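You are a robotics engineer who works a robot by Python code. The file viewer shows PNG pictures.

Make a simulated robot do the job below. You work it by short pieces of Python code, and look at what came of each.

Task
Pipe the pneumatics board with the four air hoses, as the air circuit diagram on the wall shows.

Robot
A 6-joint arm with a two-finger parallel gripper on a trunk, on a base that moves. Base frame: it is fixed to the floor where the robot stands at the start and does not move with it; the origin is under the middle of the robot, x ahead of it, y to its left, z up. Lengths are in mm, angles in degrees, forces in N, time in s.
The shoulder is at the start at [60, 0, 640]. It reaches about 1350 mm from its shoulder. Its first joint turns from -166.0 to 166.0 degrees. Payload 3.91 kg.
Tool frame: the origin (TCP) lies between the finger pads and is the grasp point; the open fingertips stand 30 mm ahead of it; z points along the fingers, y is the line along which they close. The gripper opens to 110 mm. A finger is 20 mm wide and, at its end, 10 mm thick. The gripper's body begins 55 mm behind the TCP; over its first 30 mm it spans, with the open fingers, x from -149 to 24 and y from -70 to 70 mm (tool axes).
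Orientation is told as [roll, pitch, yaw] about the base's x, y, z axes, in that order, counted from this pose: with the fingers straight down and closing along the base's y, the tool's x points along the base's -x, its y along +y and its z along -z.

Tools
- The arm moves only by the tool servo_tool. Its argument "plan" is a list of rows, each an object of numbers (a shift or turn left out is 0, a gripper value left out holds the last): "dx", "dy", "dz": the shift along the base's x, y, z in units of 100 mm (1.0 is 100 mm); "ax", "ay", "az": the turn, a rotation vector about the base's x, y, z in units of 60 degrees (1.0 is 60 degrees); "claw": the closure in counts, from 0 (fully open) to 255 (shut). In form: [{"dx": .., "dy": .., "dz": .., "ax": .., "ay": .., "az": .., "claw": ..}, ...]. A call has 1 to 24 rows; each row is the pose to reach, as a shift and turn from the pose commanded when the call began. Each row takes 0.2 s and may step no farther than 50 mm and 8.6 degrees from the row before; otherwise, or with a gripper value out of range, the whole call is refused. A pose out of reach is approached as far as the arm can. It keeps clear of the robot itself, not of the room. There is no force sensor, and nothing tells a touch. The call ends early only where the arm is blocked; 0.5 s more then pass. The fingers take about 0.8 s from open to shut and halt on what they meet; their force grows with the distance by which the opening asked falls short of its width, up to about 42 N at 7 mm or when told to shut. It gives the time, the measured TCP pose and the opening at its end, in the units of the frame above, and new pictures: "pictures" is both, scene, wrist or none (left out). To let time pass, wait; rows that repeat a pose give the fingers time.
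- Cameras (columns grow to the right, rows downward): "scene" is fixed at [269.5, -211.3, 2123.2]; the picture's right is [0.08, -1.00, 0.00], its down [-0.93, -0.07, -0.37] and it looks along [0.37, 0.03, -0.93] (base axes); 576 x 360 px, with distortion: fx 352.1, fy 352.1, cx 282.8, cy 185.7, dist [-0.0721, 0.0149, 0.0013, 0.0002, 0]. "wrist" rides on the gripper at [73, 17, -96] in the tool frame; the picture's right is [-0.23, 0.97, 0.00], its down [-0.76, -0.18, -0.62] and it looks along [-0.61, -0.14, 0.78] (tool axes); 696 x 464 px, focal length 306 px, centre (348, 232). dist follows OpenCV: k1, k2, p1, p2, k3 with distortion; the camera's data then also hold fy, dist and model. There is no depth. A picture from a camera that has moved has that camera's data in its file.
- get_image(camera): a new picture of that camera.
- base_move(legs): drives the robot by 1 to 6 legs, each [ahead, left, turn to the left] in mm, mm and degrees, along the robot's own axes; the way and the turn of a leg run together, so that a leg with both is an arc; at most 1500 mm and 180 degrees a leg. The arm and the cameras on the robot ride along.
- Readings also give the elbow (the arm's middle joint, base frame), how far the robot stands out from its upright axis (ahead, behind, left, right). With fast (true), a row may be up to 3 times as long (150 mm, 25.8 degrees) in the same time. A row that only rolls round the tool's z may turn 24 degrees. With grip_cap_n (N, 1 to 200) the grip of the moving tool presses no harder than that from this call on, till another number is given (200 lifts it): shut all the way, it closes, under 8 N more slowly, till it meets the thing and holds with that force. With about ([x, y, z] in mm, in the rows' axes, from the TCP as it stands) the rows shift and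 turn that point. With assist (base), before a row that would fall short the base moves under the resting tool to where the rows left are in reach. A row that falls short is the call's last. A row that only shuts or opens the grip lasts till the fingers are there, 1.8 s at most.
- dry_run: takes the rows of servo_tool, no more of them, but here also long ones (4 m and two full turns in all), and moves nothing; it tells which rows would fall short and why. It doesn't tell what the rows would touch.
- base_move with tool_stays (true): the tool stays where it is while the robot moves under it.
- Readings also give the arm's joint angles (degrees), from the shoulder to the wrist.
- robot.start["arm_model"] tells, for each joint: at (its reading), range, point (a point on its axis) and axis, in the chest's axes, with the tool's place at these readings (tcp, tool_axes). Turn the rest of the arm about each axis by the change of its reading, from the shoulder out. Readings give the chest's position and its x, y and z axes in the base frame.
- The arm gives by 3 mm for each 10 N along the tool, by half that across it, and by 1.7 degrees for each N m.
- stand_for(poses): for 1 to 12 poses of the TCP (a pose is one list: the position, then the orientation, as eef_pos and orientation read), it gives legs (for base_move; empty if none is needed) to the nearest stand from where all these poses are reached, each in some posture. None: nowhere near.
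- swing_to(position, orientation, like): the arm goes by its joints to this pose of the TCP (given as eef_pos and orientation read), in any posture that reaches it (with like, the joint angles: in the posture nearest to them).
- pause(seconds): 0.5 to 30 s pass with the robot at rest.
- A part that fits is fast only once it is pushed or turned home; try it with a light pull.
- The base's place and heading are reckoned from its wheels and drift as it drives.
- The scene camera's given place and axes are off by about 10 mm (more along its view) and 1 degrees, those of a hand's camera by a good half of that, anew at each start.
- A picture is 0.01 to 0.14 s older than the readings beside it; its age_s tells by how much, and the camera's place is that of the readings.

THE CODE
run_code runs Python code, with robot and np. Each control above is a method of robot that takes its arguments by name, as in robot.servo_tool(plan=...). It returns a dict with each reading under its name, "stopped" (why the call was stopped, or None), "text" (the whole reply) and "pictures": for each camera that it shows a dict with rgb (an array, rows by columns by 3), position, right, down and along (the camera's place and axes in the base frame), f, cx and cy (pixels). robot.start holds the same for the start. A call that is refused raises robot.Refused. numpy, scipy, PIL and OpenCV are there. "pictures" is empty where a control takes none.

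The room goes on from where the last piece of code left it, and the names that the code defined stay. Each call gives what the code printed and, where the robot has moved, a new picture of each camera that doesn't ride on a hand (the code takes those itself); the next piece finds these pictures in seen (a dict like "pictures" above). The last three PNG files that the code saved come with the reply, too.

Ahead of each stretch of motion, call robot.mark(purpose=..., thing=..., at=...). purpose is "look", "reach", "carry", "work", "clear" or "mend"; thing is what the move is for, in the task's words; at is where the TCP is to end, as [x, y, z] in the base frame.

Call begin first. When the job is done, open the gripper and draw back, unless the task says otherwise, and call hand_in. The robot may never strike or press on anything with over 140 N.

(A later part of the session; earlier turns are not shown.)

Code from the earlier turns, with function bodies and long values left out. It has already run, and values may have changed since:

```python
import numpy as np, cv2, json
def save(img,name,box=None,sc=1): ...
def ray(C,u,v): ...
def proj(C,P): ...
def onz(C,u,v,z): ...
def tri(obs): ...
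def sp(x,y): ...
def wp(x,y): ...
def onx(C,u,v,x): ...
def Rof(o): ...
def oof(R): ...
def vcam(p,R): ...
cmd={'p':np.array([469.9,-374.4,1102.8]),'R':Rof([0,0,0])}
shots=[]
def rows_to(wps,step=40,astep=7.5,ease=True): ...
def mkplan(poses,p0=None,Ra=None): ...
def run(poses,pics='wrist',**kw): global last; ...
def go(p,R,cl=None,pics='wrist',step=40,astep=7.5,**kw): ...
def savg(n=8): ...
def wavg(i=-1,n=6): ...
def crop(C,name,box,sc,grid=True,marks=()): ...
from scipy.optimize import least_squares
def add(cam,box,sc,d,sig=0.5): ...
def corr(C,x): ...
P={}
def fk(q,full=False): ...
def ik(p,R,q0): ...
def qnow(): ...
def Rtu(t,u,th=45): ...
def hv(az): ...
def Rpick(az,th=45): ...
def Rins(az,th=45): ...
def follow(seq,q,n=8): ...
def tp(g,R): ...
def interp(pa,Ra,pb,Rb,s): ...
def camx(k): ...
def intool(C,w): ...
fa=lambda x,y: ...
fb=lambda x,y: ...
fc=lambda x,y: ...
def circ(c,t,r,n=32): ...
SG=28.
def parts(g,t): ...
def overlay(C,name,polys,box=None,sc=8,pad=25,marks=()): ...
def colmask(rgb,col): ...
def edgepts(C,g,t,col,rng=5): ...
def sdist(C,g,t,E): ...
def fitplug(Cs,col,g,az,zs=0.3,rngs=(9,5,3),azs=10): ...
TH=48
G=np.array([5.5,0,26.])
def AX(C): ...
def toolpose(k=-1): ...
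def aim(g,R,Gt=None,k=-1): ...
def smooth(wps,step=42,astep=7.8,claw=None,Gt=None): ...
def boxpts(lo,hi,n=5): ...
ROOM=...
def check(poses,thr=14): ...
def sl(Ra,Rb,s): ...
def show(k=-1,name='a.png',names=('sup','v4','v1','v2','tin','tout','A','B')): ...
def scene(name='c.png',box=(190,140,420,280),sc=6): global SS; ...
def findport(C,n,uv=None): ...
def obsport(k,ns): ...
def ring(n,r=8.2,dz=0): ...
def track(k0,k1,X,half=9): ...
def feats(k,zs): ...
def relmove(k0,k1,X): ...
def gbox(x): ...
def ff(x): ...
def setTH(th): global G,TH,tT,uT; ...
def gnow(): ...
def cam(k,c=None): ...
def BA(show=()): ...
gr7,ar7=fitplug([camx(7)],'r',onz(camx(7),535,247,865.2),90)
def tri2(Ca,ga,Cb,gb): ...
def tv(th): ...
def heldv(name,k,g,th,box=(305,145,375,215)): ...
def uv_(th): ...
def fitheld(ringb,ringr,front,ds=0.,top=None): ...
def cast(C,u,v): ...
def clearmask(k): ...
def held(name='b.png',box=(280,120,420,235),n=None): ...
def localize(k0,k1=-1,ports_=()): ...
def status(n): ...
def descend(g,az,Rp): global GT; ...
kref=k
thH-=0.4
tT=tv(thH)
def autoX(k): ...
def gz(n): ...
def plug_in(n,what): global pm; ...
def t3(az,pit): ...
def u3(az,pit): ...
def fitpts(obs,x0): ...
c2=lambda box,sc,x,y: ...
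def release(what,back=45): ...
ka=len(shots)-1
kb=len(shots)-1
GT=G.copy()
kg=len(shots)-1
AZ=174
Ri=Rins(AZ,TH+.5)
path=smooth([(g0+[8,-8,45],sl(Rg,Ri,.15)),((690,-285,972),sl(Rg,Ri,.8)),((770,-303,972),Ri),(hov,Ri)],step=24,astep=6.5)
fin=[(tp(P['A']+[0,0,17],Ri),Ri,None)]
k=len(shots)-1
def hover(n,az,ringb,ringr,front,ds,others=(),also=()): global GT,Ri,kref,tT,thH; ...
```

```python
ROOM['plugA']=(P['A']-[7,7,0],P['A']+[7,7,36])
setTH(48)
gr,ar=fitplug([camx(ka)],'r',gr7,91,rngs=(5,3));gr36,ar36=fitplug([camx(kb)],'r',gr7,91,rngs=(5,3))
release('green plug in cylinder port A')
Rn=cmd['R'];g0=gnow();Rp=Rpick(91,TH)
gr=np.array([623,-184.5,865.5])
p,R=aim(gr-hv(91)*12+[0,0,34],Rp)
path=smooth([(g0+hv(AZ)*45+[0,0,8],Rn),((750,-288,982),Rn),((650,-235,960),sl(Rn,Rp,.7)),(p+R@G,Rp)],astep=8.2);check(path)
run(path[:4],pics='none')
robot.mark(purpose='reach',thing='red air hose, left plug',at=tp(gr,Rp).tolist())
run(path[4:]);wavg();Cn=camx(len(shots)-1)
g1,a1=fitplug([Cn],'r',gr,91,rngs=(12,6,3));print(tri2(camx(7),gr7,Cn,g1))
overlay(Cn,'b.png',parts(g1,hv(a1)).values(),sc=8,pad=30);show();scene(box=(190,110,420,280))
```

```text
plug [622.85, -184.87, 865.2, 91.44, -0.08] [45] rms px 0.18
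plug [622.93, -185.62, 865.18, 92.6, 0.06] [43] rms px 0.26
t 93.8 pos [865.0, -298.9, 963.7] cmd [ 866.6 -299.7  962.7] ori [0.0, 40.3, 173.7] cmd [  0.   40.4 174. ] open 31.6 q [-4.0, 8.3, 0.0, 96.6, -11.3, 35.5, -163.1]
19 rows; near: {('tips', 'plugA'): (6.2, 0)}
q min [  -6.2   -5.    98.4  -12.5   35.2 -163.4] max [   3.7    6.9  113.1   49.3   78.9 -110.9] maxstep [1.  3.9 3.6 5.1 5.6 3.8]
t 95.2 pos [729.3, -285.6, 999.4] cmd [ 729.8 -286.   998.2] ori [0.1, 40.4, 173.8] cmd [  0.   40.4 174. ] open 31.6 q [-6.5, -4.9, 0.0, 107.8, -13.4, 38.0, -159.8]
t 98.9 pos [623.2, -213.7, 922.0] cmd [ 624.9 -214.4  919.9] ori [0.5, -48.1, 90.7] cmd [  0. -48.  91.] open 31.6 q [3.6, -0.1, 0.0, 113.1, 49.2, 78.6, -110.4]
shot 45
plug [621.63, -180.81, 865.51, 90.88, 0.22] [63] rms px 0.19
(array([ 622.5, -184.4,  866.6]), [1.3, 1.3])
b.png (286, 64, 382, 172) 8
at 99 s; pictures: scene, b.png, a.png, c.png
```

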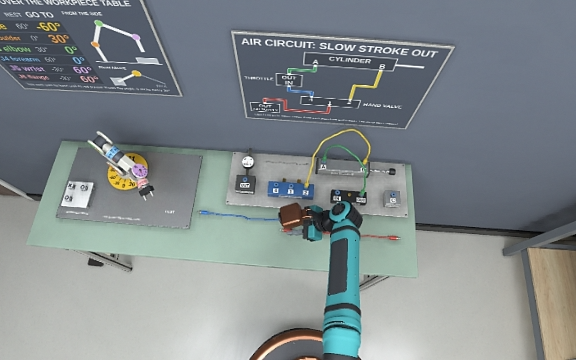

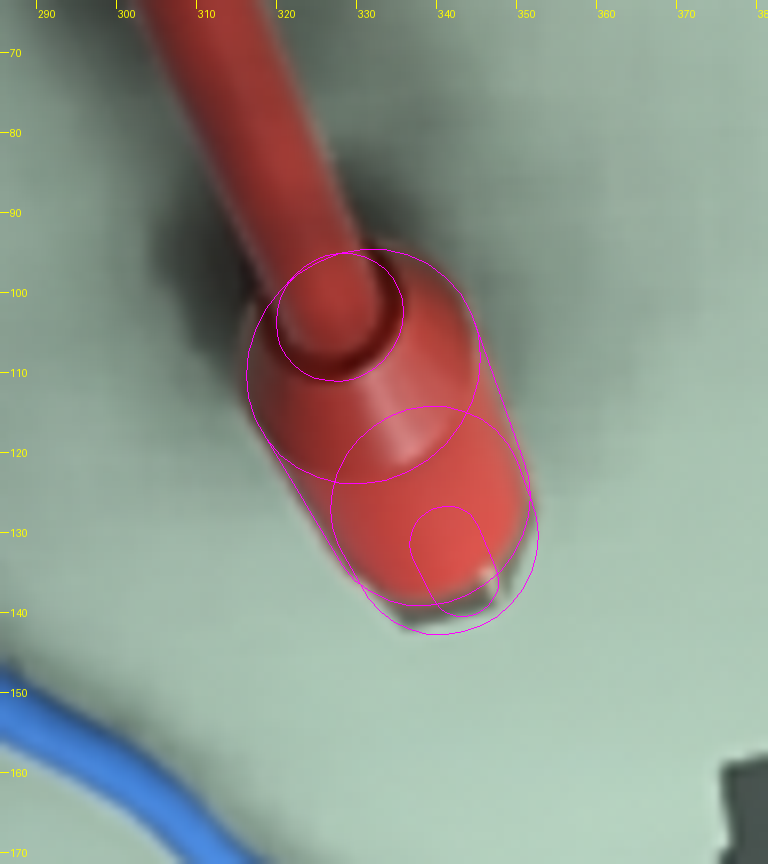

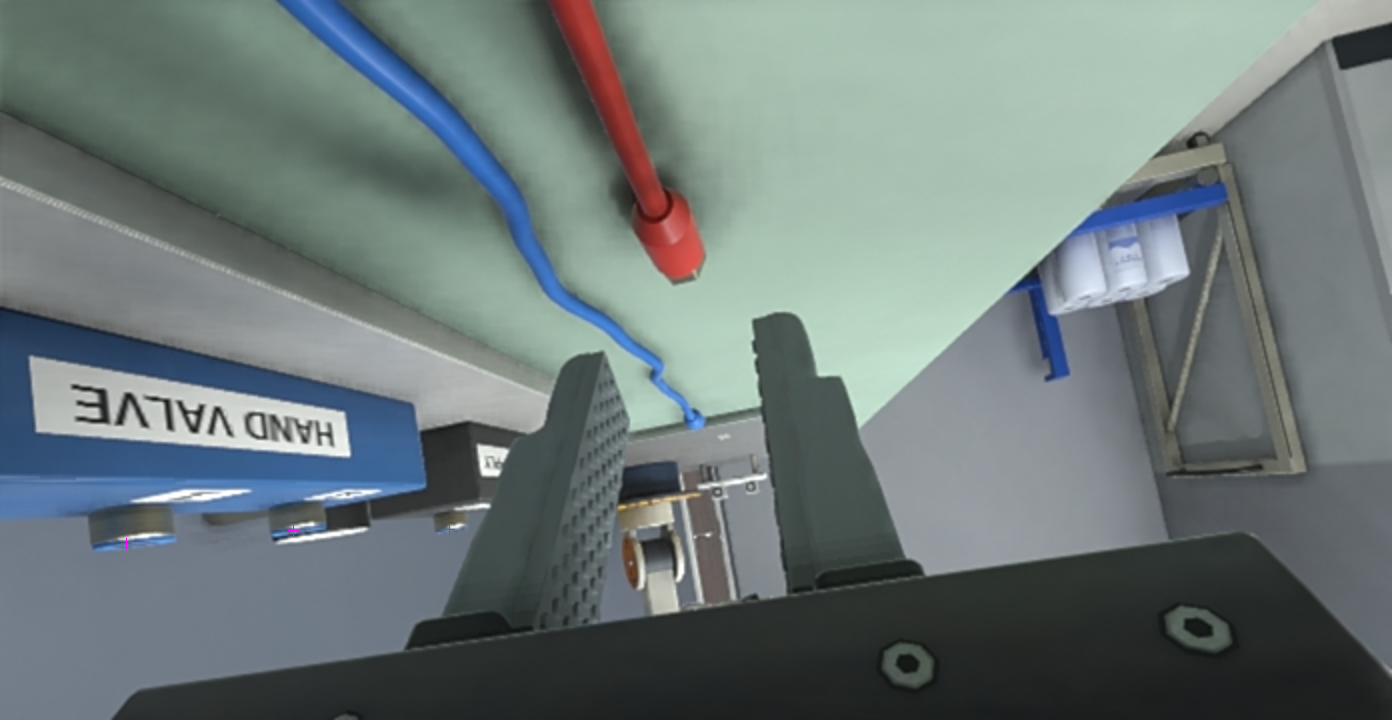

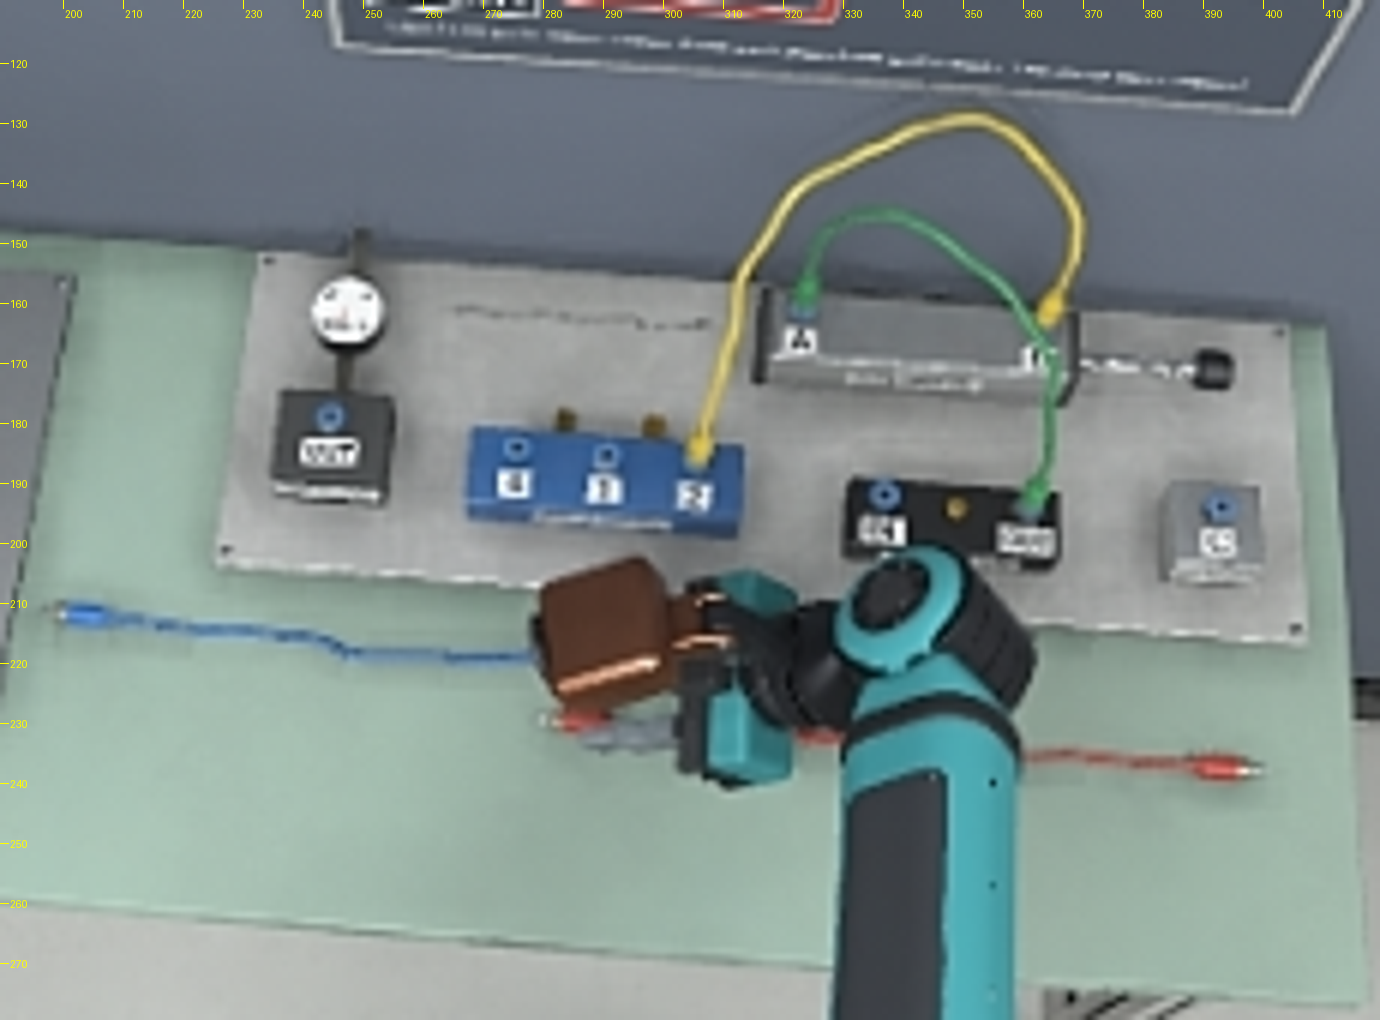

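```python
g1=onz(Cn,*proj(Cn,g1)[0],865.9);print(g1)
descend(g1+[0,0,0.5],91,Rp)
```

```text
[ 621.5 -181.7  865.9]
t 100.1 pos [623.0, -198.6, 888.7] cmd [ 624.  -198.2  885.4] ori [0.6, -48.1, 90.8] cmd [ -0. -48.  91.] open 31.6 q [2.0, 1.0, 0.0, 115.7, 50.3, 75.0, -112.3]
shot 46
G at [ 624.4 -181.3  867.7] target [ 621.5 -181.7  866.4]
a.png (280, 120, 420, 235) 8
at 100 s; pictures: scene, a.png
```

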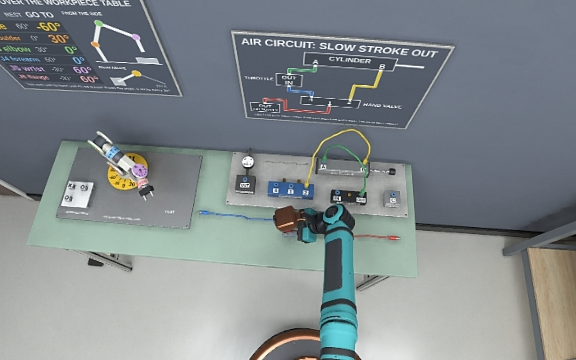

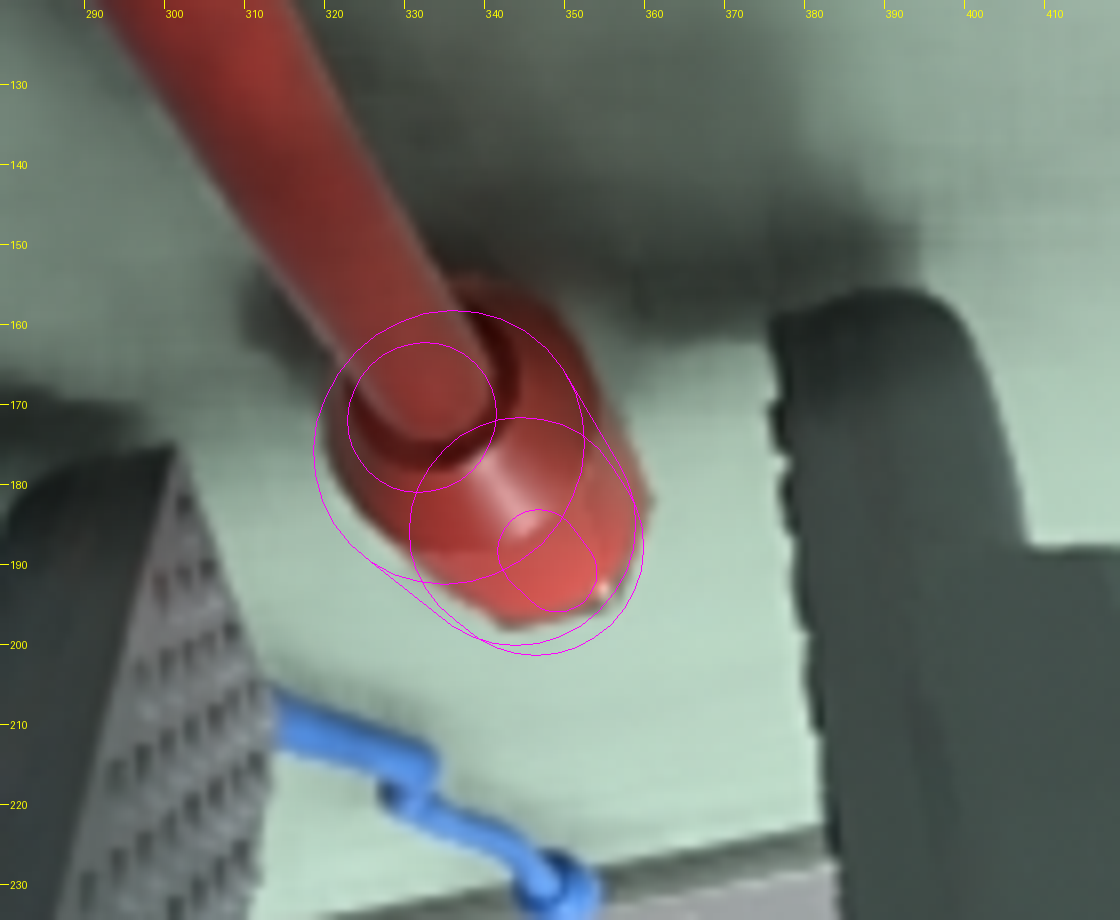

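```python
def grip(d=(0,0,0)):
    global kg
    p=cmd['p']+d
    r=run(([(p,cmd['R'],None)] if np.any(d) else [])+[(p,cmd['R'],255)]);wavg();kg=len(shots)-1
    assert 10<r['opening']<15
def carry(n,az,way,what,d=30,h=50,step=28):
    global Ri
    Rg=cmd['R'];Ri=Rins(az,TH);hov=P[n]+[0,0,h]+hv(az)*d+[-1.5,-1.5,-1]
    path=smooth([(g,sl(Rg,Ri,s)) for g,s in way]+[(hov,Ri)],step=step,astep=6.8);fin=[(tp(P[n]+[0,0,17],Ri),Ri,None)]
    check(path+fin,thr=16)
    t=robot.dry_run(plan=mkplan(path[::2 if len(path)>23 else 1]+fin))['text'];print(t)
    if t.startswith('every'):
        robot.mark(purpose='carry',thing=what,at=fin[0][0].tolist())
        run(path);wavg();show();heldv('b.png',len(shots)-1,G,TH);scene(box=(190,110,420,290))
grip(np.array([-0.7,0,-1.3]));g0=gnow()
carry('v1',140,[(g0+[-8,30,28],.08),((595,-105,930),.4),((670,-115,965),.85)],'red air hose to hand valve port 1')
```

```text
t 100.8 pos [621.9, -198.2, 887.0] cmd [ 623.3 -198.2  884.1] ori [0.6, -48.2, 90.8] cmd [ -0. -48.  91.] open 12.8 q [2.0, 1.0, 0.0, 115.7, 50.3, 75.0, -112.5]
shot 47
19 rows; near: {('tips', 'table'): (6.6, 0), ('tips', 'valve'): (13.9, 18), ('tips', 'pv1'): (3.9, 18)}
q min [ -29.1   -4.6  100.5  -44.    58.3 -111.6] max [  0.7   6.3 115.2  48.8  73.8 -94.6] maxstep [3.4 2.1 1.6 6.4 3.7 2.8]
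every row is in reach
t 105.1 pos [735.4, -150.8, 981.7] cmd [ 737.7 -154.   979.9] ori [0.3, 41.9, 139.9] cmd [  0.  42. 140.] open 12.7 q [-25.1, 4.0, 0.0, 100.4, -43.0, 62.9, -98.9]
shot 48
b.png (305, 145, 375, 215) 13
at 106 s; pictures: scene, a.png, b.png, c.png
```

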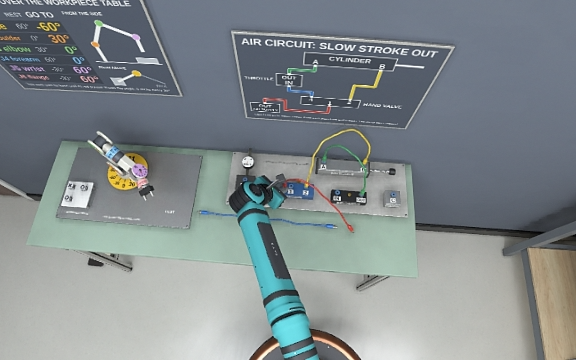

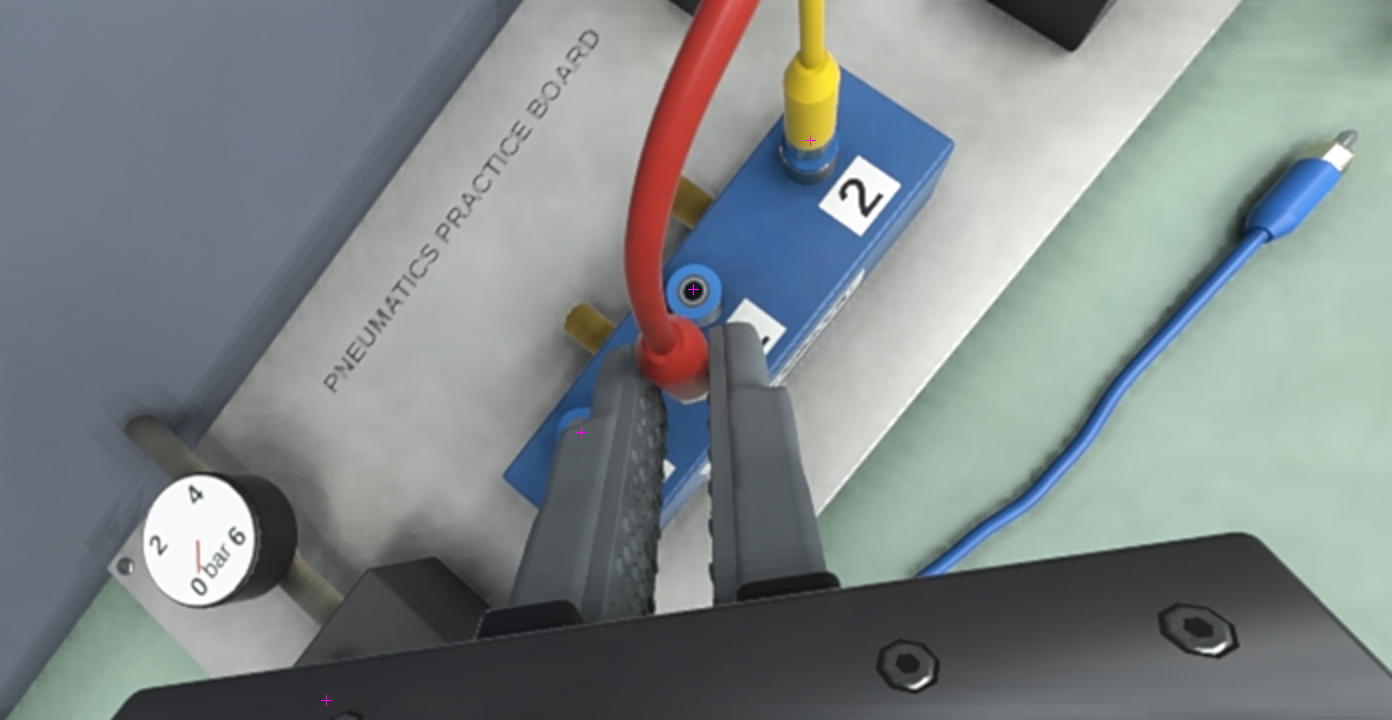

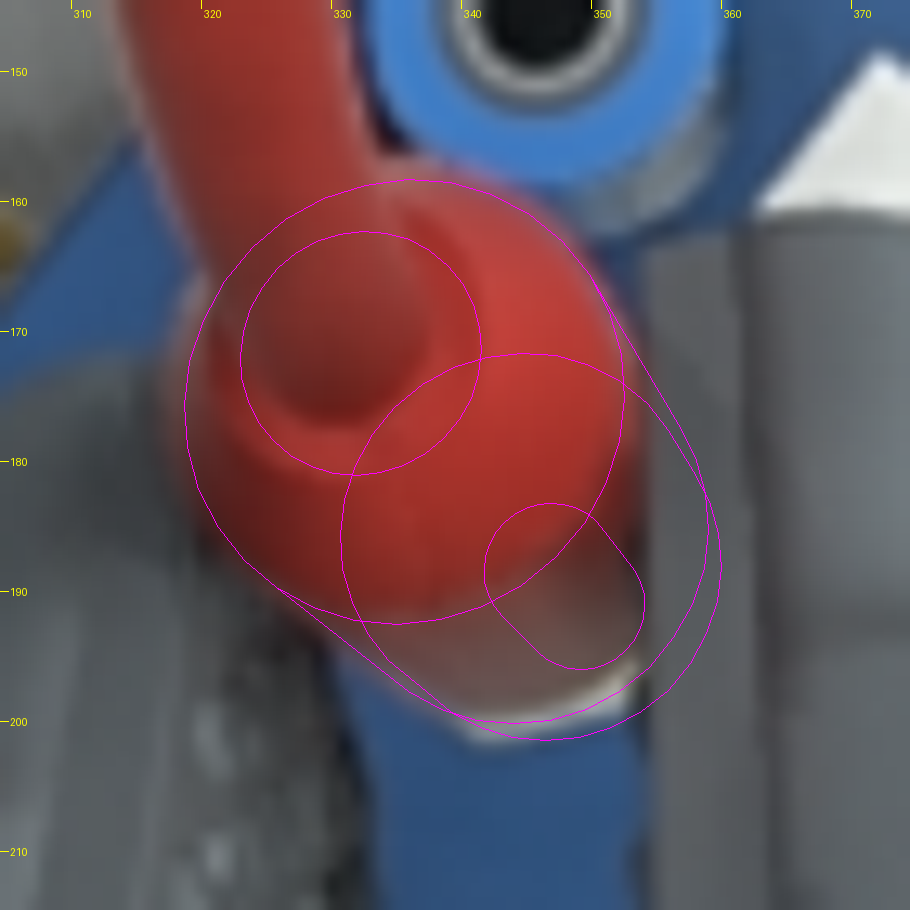

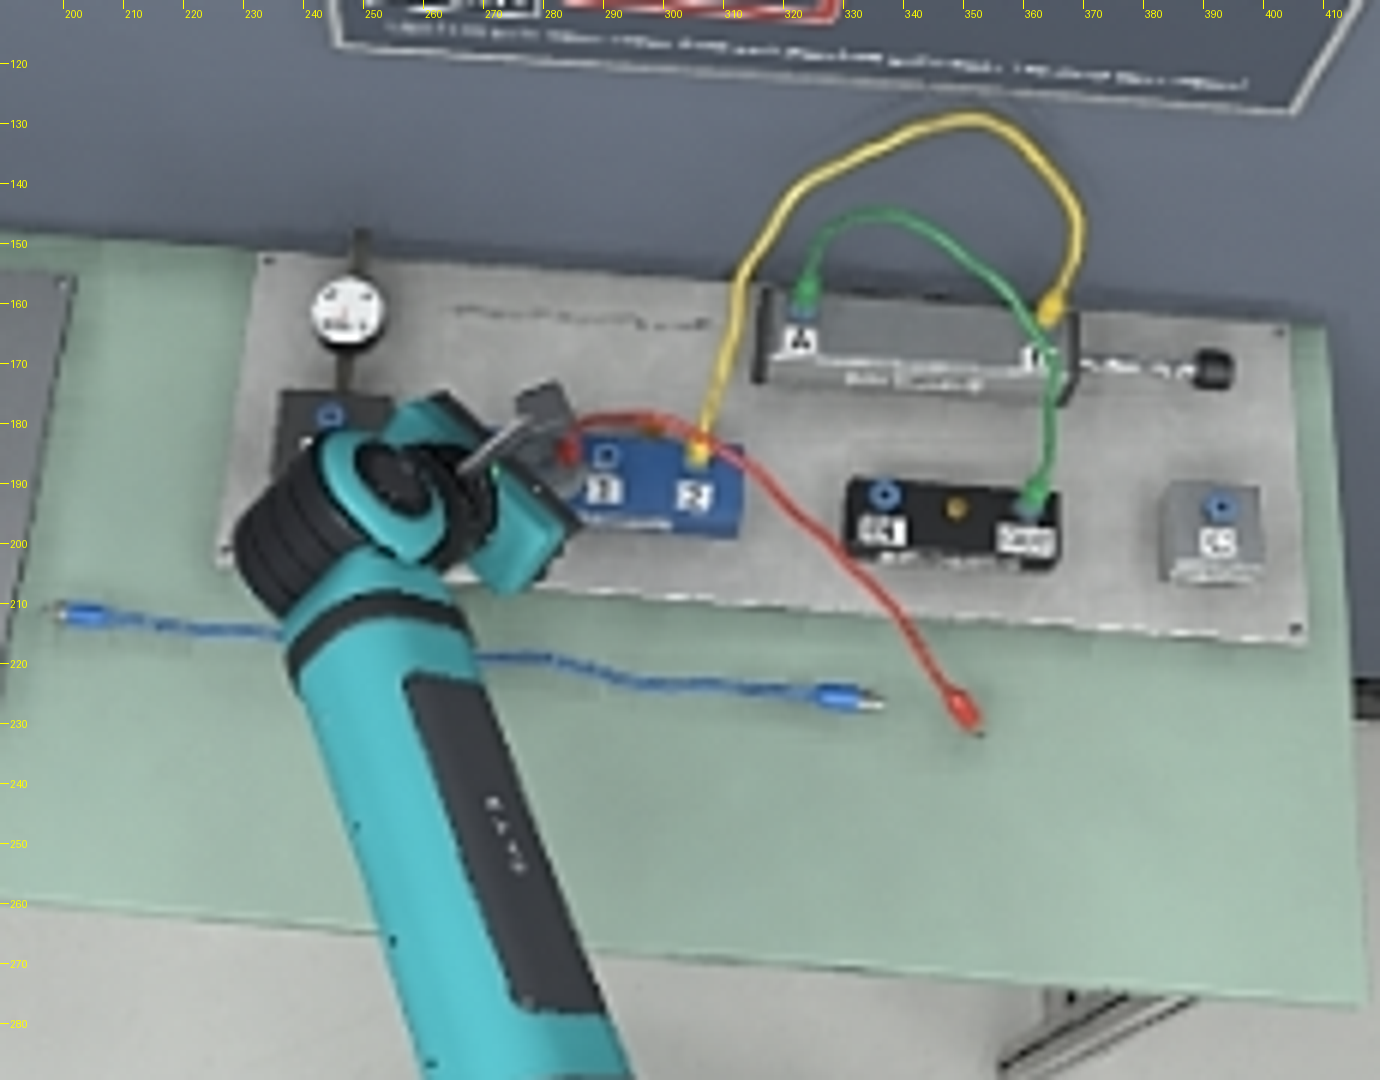

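```python
kblue=len(shots)-1
hover('v1',140,181.3,342,199.5,-0.7)
```

```text
v1 pred [346.4 144.2] found [346.15, 145.04] dia mm [5.8 6.1]
v1 [ 778.8 -185.6  915.2] +- [0.6 0.5 0.7] [('S', 0.1), (1, 0.2), (2, 0.1), (7, 0.1), (14, 0.1), (15, 0.0), (35, 0.1), (48, 0.0)]
rms 0.52 W [3.38, 0.28, 6.82, -0.15, -0.45, -0.16] B [1.97, -0.34, 0.12] last [0.06, -0.22, -0.06, 0.03, 0.01, 0.0]
held du,th,dy [-0.05, 49.0, -0.0]
5 rows; near: {('tips', 'valve'): (11.6, 4), ('tips', 'pv1'): (1.6, 4)}
q min [ -24.2    4.5  100.   -43.3   58.1 -100.5] max [-22.    6.3 101.5 -42.4  61.7 -99.1] maxstep [1.  0.6 1.4 0.7 1.3 1.4]
t 107.7 pos [761.3, -172.9, 964.6] cmd [ 763.  -175.3  962.7] ori [0.1, 41.4, 139.8] cmd [  0.   41.4 140. ] open 12.7 q [-22.3, 5.7, 0.0, 100.1, -42.7, 60.0, -100.2]
shot 49
G rel port: cam [ 1.6 -0.8 31.6] eef [ 0.5  0.2 34.2] cmd [ 0.7 -3.4 32.4] axis [-0.001, 0.001, -1.0]
localize 40 pts, median 0.11 shift [0.07, 0.7, -2.04, -0.01, 0.02, -0.05]
G rel port: cam [ 0.8 -0.5 33.6] eef [ 0.5  0.2 34.2] cmd [ 0.7 -3.4 32.4] axis [-0.002, 0.001, -1.0]
b.png (280, 120, 420, 235) 8
at 108 s; pictures: scene, b.png, c.png
```

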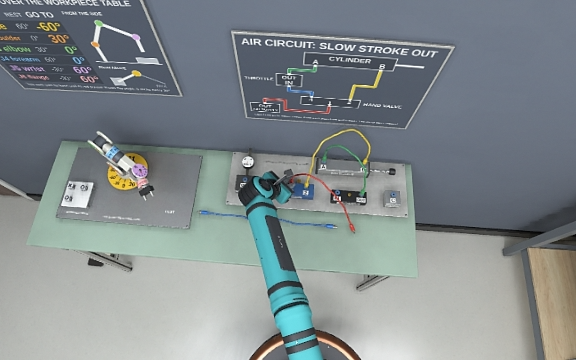

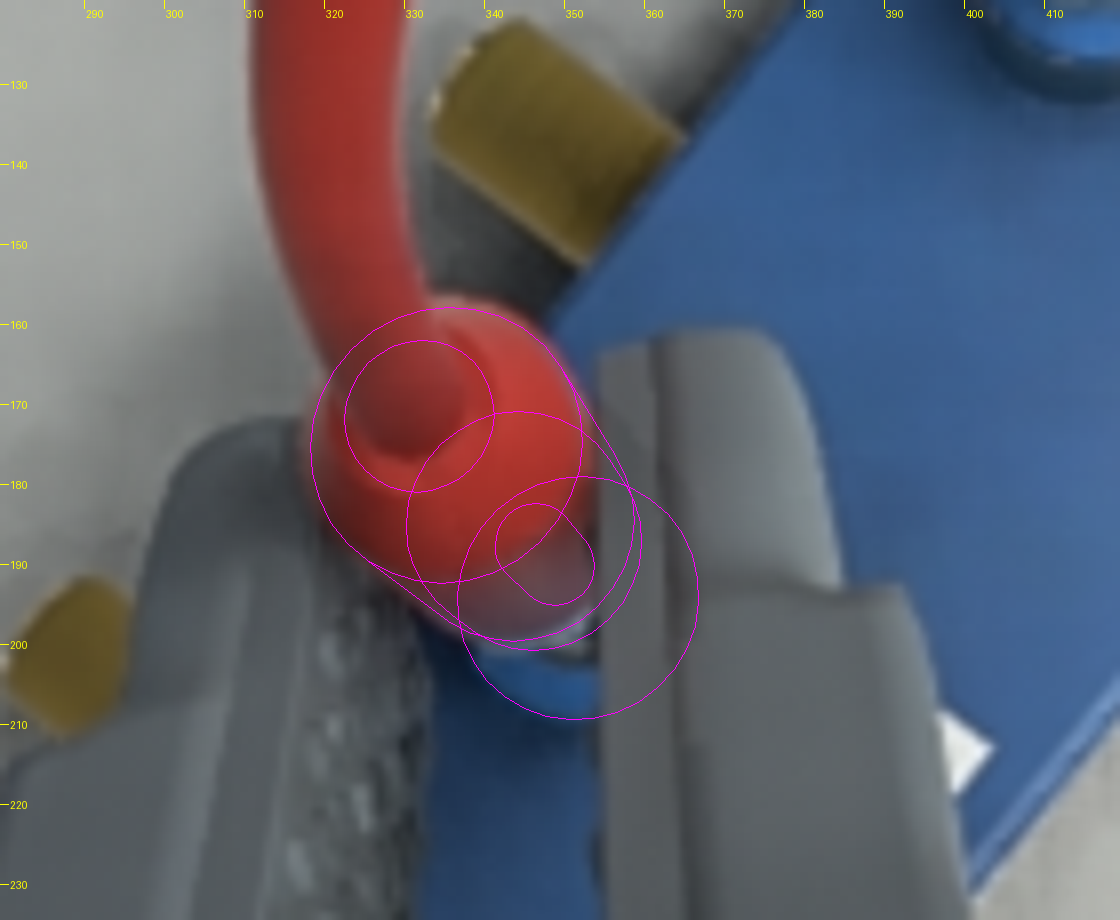

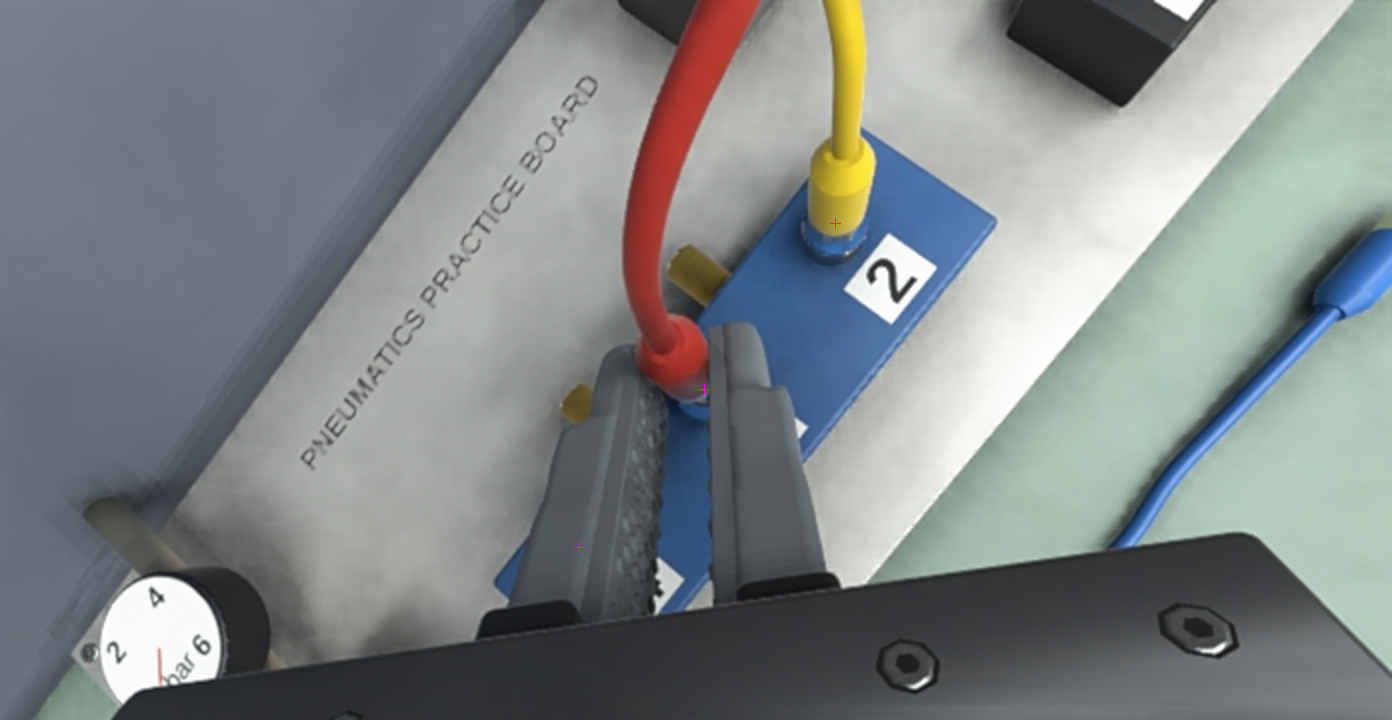

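```python
print(plug_in('v1','red plug, push home in hand valve port 1'))
scene(box=(280,150,400,260),sc=10)
```

```text
t 109.1 pos [761.2, -173.8, 952.9] cmd [ 762.2 -174.8  948.6] ori [0.0, 41.7, 139.5] cmd [  0.   41.4 140. ] open 12.7 q [-22.4, 5.8, 0.0, 101.2, -43.6, 59.0, -98.8]
shot 50
G rel port: cam [-0.5 -0.9 22.2] eef [ 0.5 -0.8 22.7] cmd [-0.1 -2.9 18.3] axis [0.005, -0.005, -1.0]
a.png (280, 120, 420, 235) 8
t 110.0 pos [760.1, -175.3, 947.0] cmd [ 762.2 -174.8  938.6] ori [-0.1, 42.4, 139.6] cmd [  0.   41.4 140. ] open 12.7 q [-22.5, 6.0, 0.0, 101.9, -44.7, 58.4, -97.6]
shot 51
G rel port: cam [-1.2 -1.2 16.9] eef [-0.5 -2.4 17. ] cmd [-0.1 -2.9  8.3] axis [0.016, -0.01, -1.0]
50 51 G moved [-0.34, -0.31, -6.67] rot [0.63, -0.51, -0.21] res 7.86
t 110.9 pos [760.0, -175.2, 947.0] cmd [ 762.2 -174.8  936.6] ori [-0.1, 42.7, 139.6] cmd [  0.   41.4 140. ] open 12.7 q [-22.6, 6.0, 0.0, 102.0, -45.0, 58.3, -97.4]
shot 52
51 52 G moved [-0.05, 0.05, -0.01] rot [0.17, -0.07, -0.07] res 0.19
G rel port: cam [ 0.1 -1.6 16. ] eef [-0.5 -2.4 17.1] cmd [-0.1 -2.9  6.3] axis [0.018, -0.012, -1.0]
b.png (280, 120, 420, 235) 8
home at 16.563017315657817
t 111.8 pos [761.8, -174.6, 948.8] cmd [ 762.2 -174.8  948.7] ori [0.3, 41.4, 139.8] cmd [  0.   41.4 140. ] open 12.7 q [-22.4, 6.0, 0.0, 101.5, -43.6, 59.0, -98.7]
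shot 53
52 53 G moved [0.3, -0.18, -0.01] rot [-0.96, 0.48, 0.27] res 0.94
G rel port: cam [ 0.2 -2.  16.6] eef [ 1.  -1.6 18.4] cmd [-0.1 -2.9 18.4] axis [-0.002, -0.002, -1.0]
True
at 112 s; pictures: scene, a.png, b.png, c.png
```

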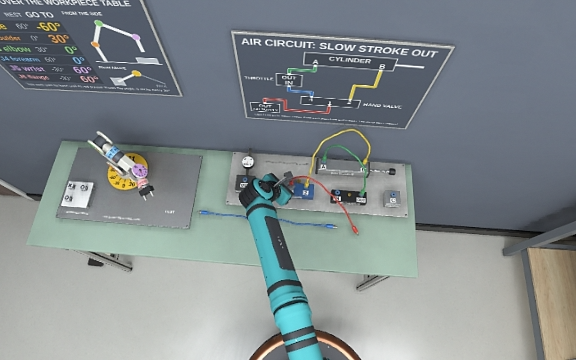

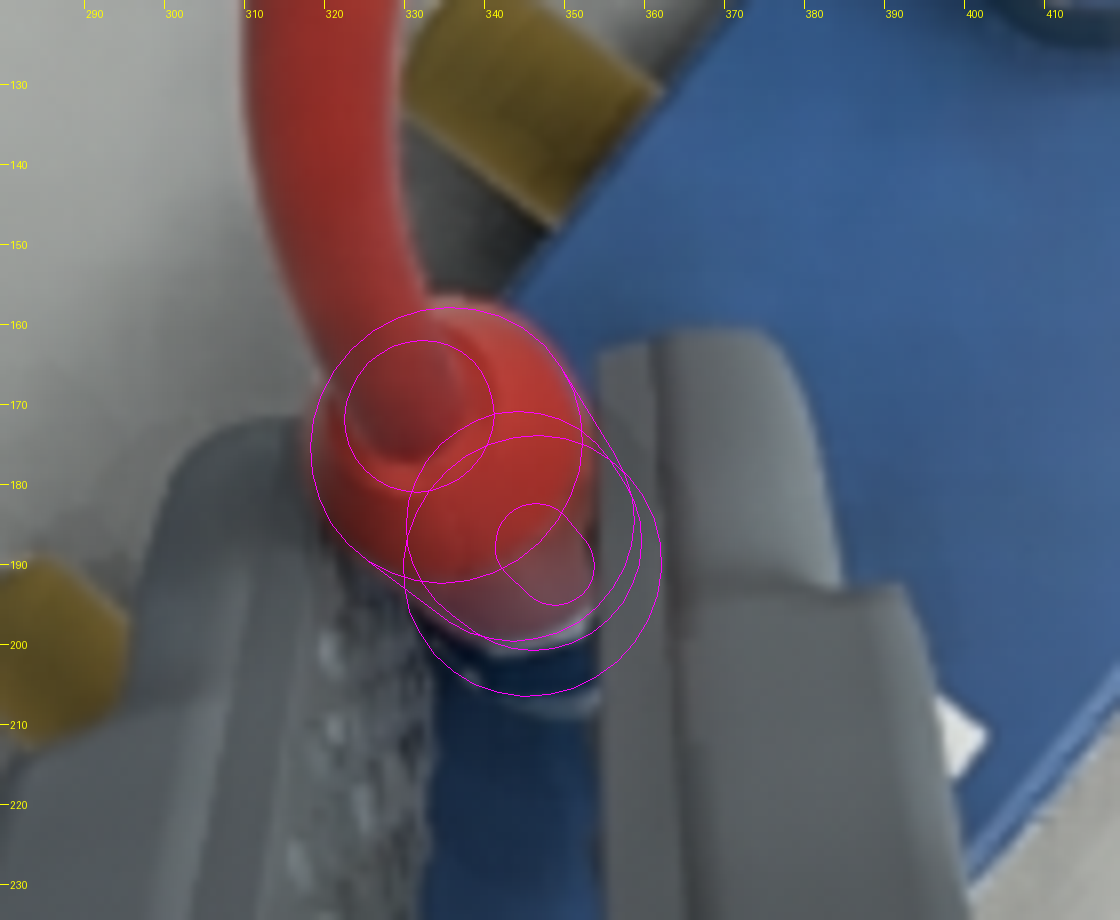

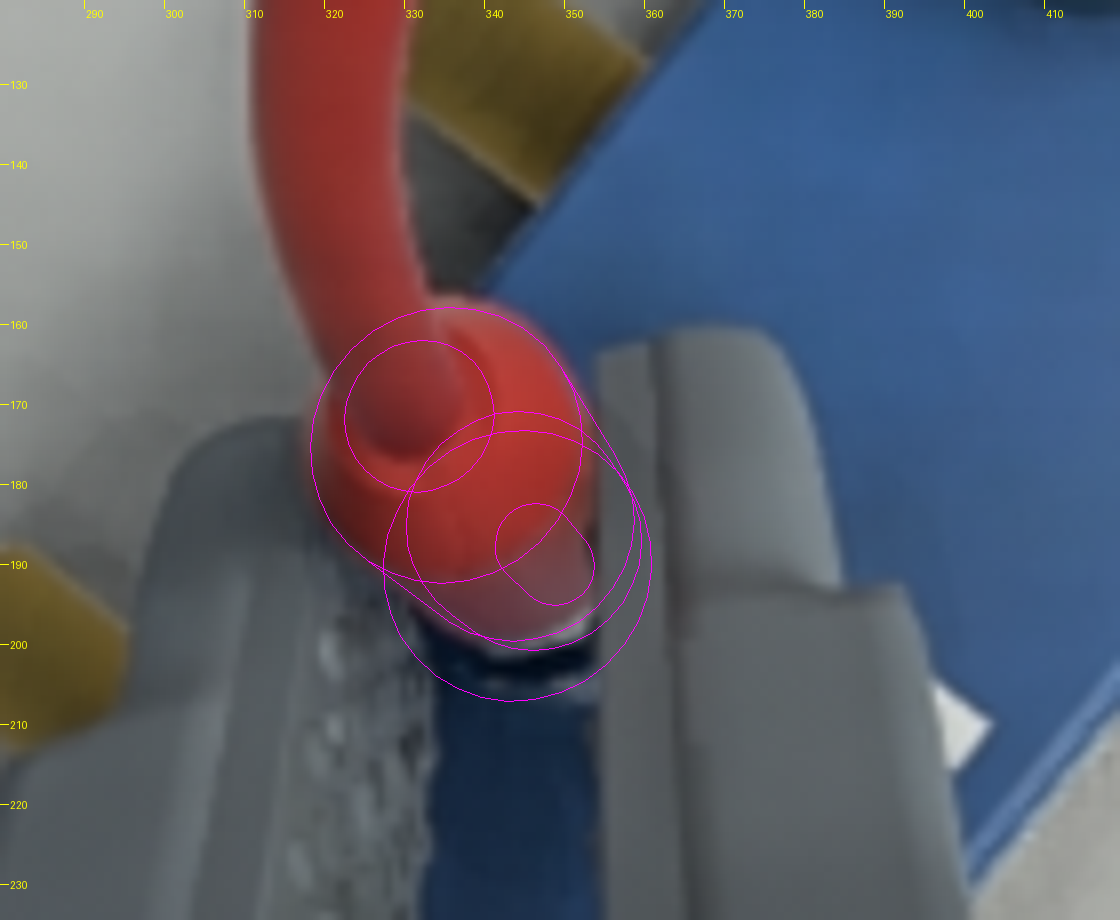

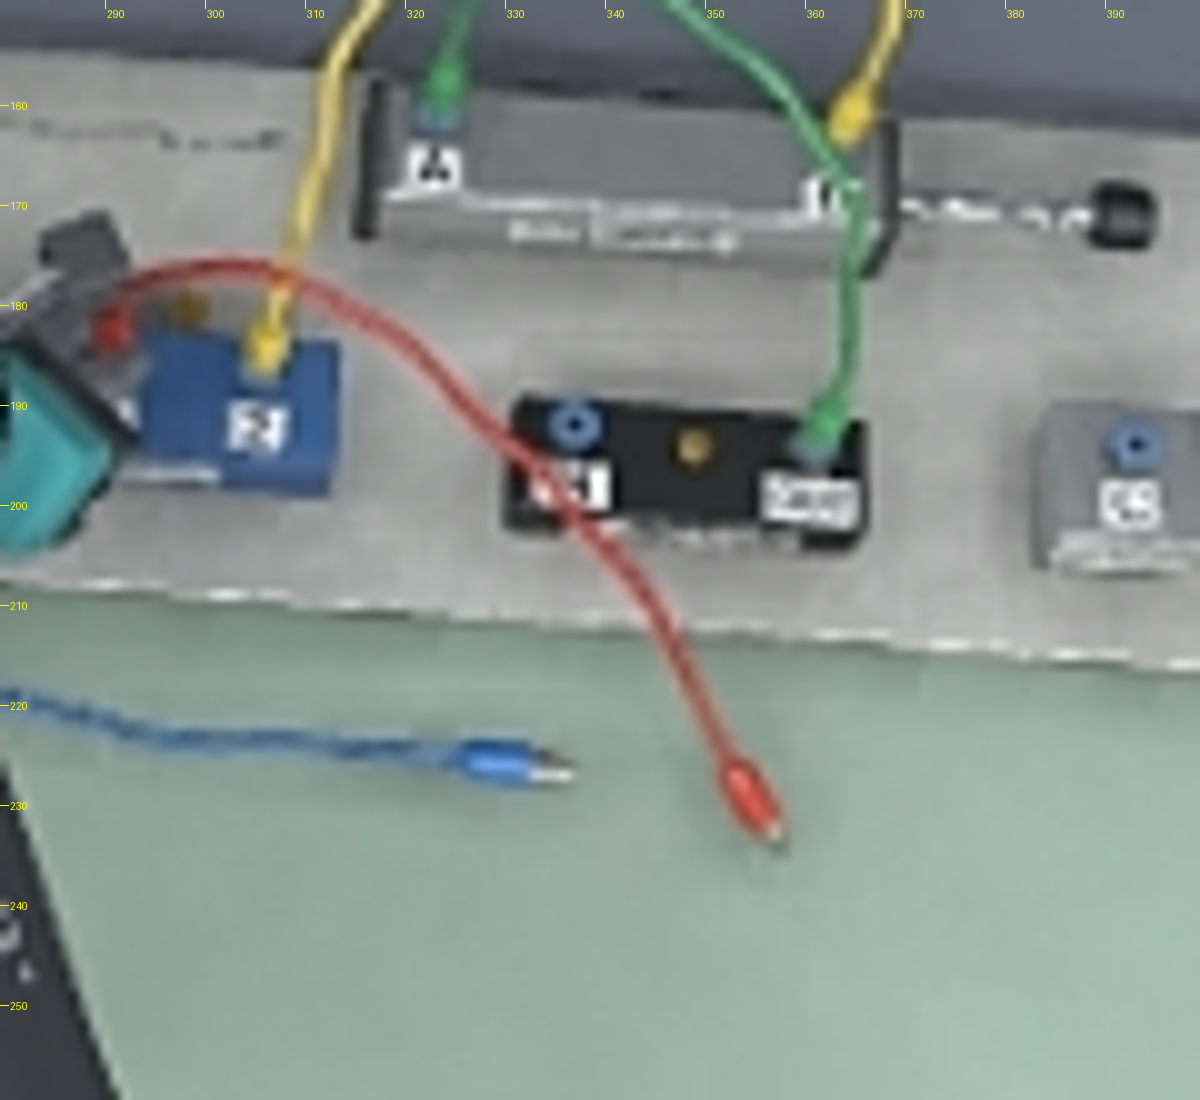

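```python
ROOM['plugv1']=(P['v1']-[7,7,0],P['v1']+[7,7,36])
cS=cam('S')
def scenepose(tip,back,dS=np.array([.8,0])):
    tp_=onz(cS,*(tip+dS),861.5);o,r=ray(cS,*(back+dS));zs=np.arange(862,900,.25);B=o+np.outer((zs-o[2])/r[2],r);i=np.argmin(np.abs(np.linalg.norm(B-tp_,axis=1)-42.3)+100*(np.gradient(np.linalg.norm(B-tp_,axis=1))<0));t=(tp_-B[i]);t/=np.linalg.norm(t)
    x=np.r_[tp_-t*26.5,np.degrees(np.arctan2(t[1],t[0])),np.degrees(np.arcsin(-t[2]))];print(x);return x
stip,sback=c2((280,150),10,778,843),c2((280,150),10,730,757)
xg=scenepose(stip,sback)
setTH(49);Rp=Rtu(t3(*xg[3:]),u3(*xg[3:]),TH)
release('red plug in hand valve port 1')
Rn=cmd['R'];g0=gnow();zb=-Rn[:,2];pre=xg[:3]-Rp[:,2]*60
path=smooth([(g0+zb*45,Rn),((680,-150,1020),Rpick(105,-12)),((620,-280,1040),Rpick(10,12)),((615,-420,1010),Rpick(-80,14)),(pre,Rp)],astep=8.4);check(path)
run(path[:2],pics='none')
robot.mark(purpose='reach',thing='red air hose, loose plug',at=tp(xg[:3],Rp).tolist())
run(path[2:-8]);wavg();ka=len(shots)-1
overlay(camx(ka),'a.png',parts(xg[:3],t3(*xg[3:])).values(),sc=10,pad=25);show(name='b.png')
```

```text
[ 648.1 -431.5  878.8 -133.8   40.6]
t 113.6 pos [761.9, -175.1, 948.4] cmd [ 762.2 -174.8  945.7] ori [0.4, 41.5, 139.7] cmd [  0.   41.4 140. ] open 31.6 q [-22.3, 6.0, 0.0, 101.5, -43.4, 59.0, -98.8]
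37 rows; near: {('tips', 'plugv1'): (-1.7, 0)}
q min [-24.6  -7.6  87.6 -42.8  59.9 -99.4] max [  6.9   5.5 100.9   1.2  88.4 127.7] maxstep [1.8 1.3 3.  5.8 6.  8.1]
t 114.6 pos [730.4, -152.4, 987.3] cmd [ 733.3 -152.8  987.1] ori [-0.4, 39.2, 137.1] cmd [ -0.8  39.3 136.9] open 31.6 q [-24.8, 4.0, 0.0, 99.1, -39.7, 65.3, -99.2]
t 121.8 pos [613.6, -415.8, 1040.1] cmd [ 614.8 -416.1 1040.7] ori [0.1, -13.9, -72.7] cmd [ -0.1 -13.9 -72.5] open 31.6 q [4.0, -5.4, 0.0, 99.4, -13.0, 80.8, 70.0]
shot 54
a.png (326, 35, 418, 113) 10
at 122 s; pictures: scene, a.png, b.png
```

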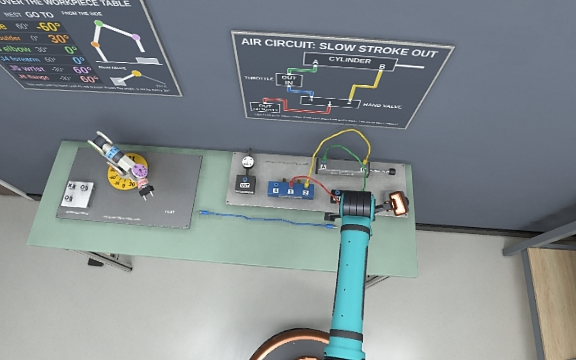

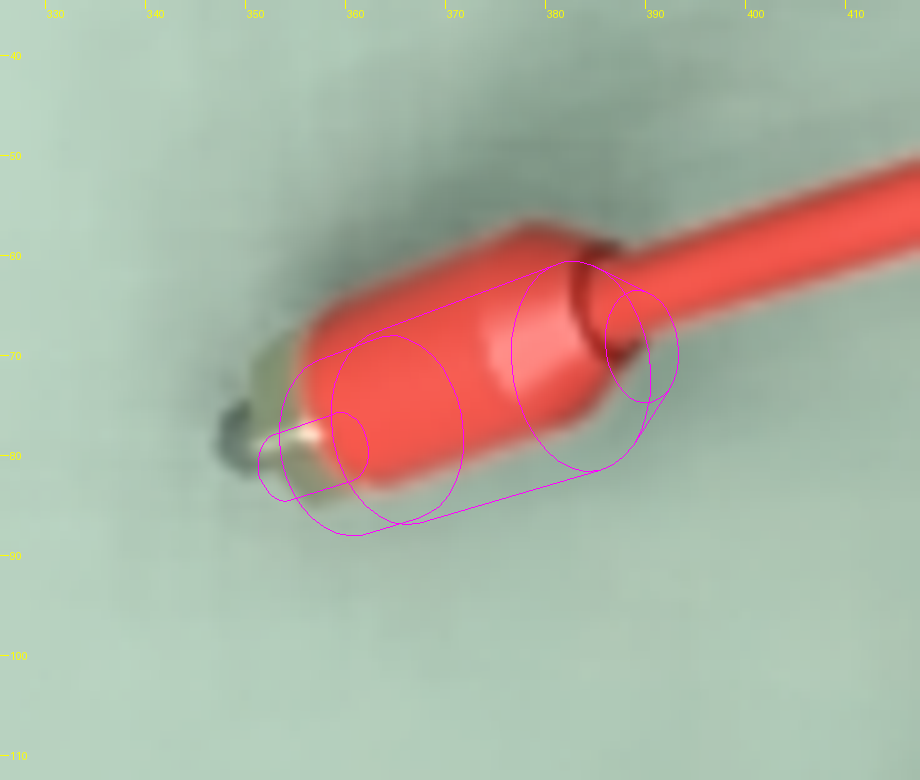

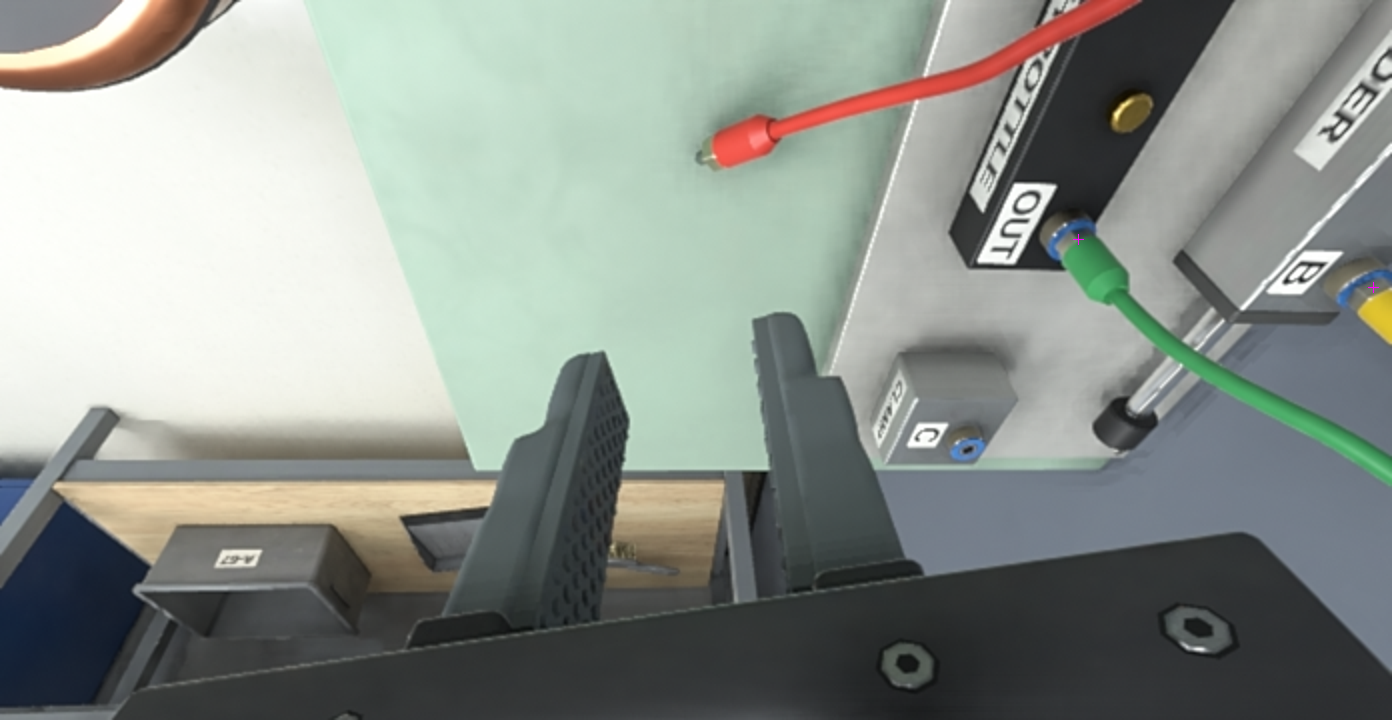

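```python
oa=[(camx(ka),43.8,np.array([386.4,64.8]),.5),(camx(ka),2.5,np.array([350.4,78.2]),.5)]
def fitpts(obs,x0,tipz=None):
    f=lambda x:np.concatenate([(proj(C,x[:3]+t3(x[3],x[4])*(SG-s))[0]-u)/sg for C,s,u,sg in obs]+([[((x[:3]+t3(x[3],x[4])*(SG-2.5))[2]-tipz)/1.]] if tipz else []))
    s=least_squares(f,x0);print('pose',s.x,'res',np.round(s.fun,1),'tip',s.x[:3]+t3(*s.x[3:])*SG);return s.x
xg=fitpts(oa+[(cS,1.5,stip+[.8,0],.7),(cS,44,sback+[.8,0],.9)],xg,861.3)
def nearplug():
    global Rp,kb
    Rp=Rtu(t3(*xg[3:]),u3(*xg[3:]),TH)
    p,R=aim(xg[:3]-Rp[:,2]*36,Rp)
    path=smooth([(xg[:3]-Rp[:,2]*65,sl(cmd['R'],Rp,.92)),(p+R@G,Rp)],step=30,astep=8);check(path+[(tp(xg[:3],Rp),Rp,None)],thr=20)
    run(path);wavg();kb=len(shots)-1
    overlay(camx(kb),'a.png',parts(xg[:3],t3(*xg[3:])).values(),sc=10,pad=25);show(name='b.png')
nearplug()
```

```text
pose [ 645.4 -429.5  877.4 -134.1   39.2] res [ 0.1  0.1  0.2  0.1 -0.8  1.2 -0.8  0.8 -0. ] tip [ 630.3 -445.1  859.7]
11 rows; near: {('tips', 'table'): (14.5, 10)}
q min [  4.1  -4.2  96.  -13.   78.2  73.2] max [  7.    3.3 104.5  -7.8  85.2 128.9] maxstep [0.6 1.5 3.3 1.  3.8 7.1]
t 124.3 pos [647.2, -427.1, 940.6] cmd [ 647.3 -426.9  940.3] ori [0.3, -9.9, -134.2] cmd [  -0.    -9.8 -134.1] open 31.6 q [6.5, 2.3, 0.0, 101.4, -8.0, 82.0, 129.0]
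shot 55
a.png (301, 98, 385, 189) 10
at 124 s; pictures: scene, a.png, b.png
```

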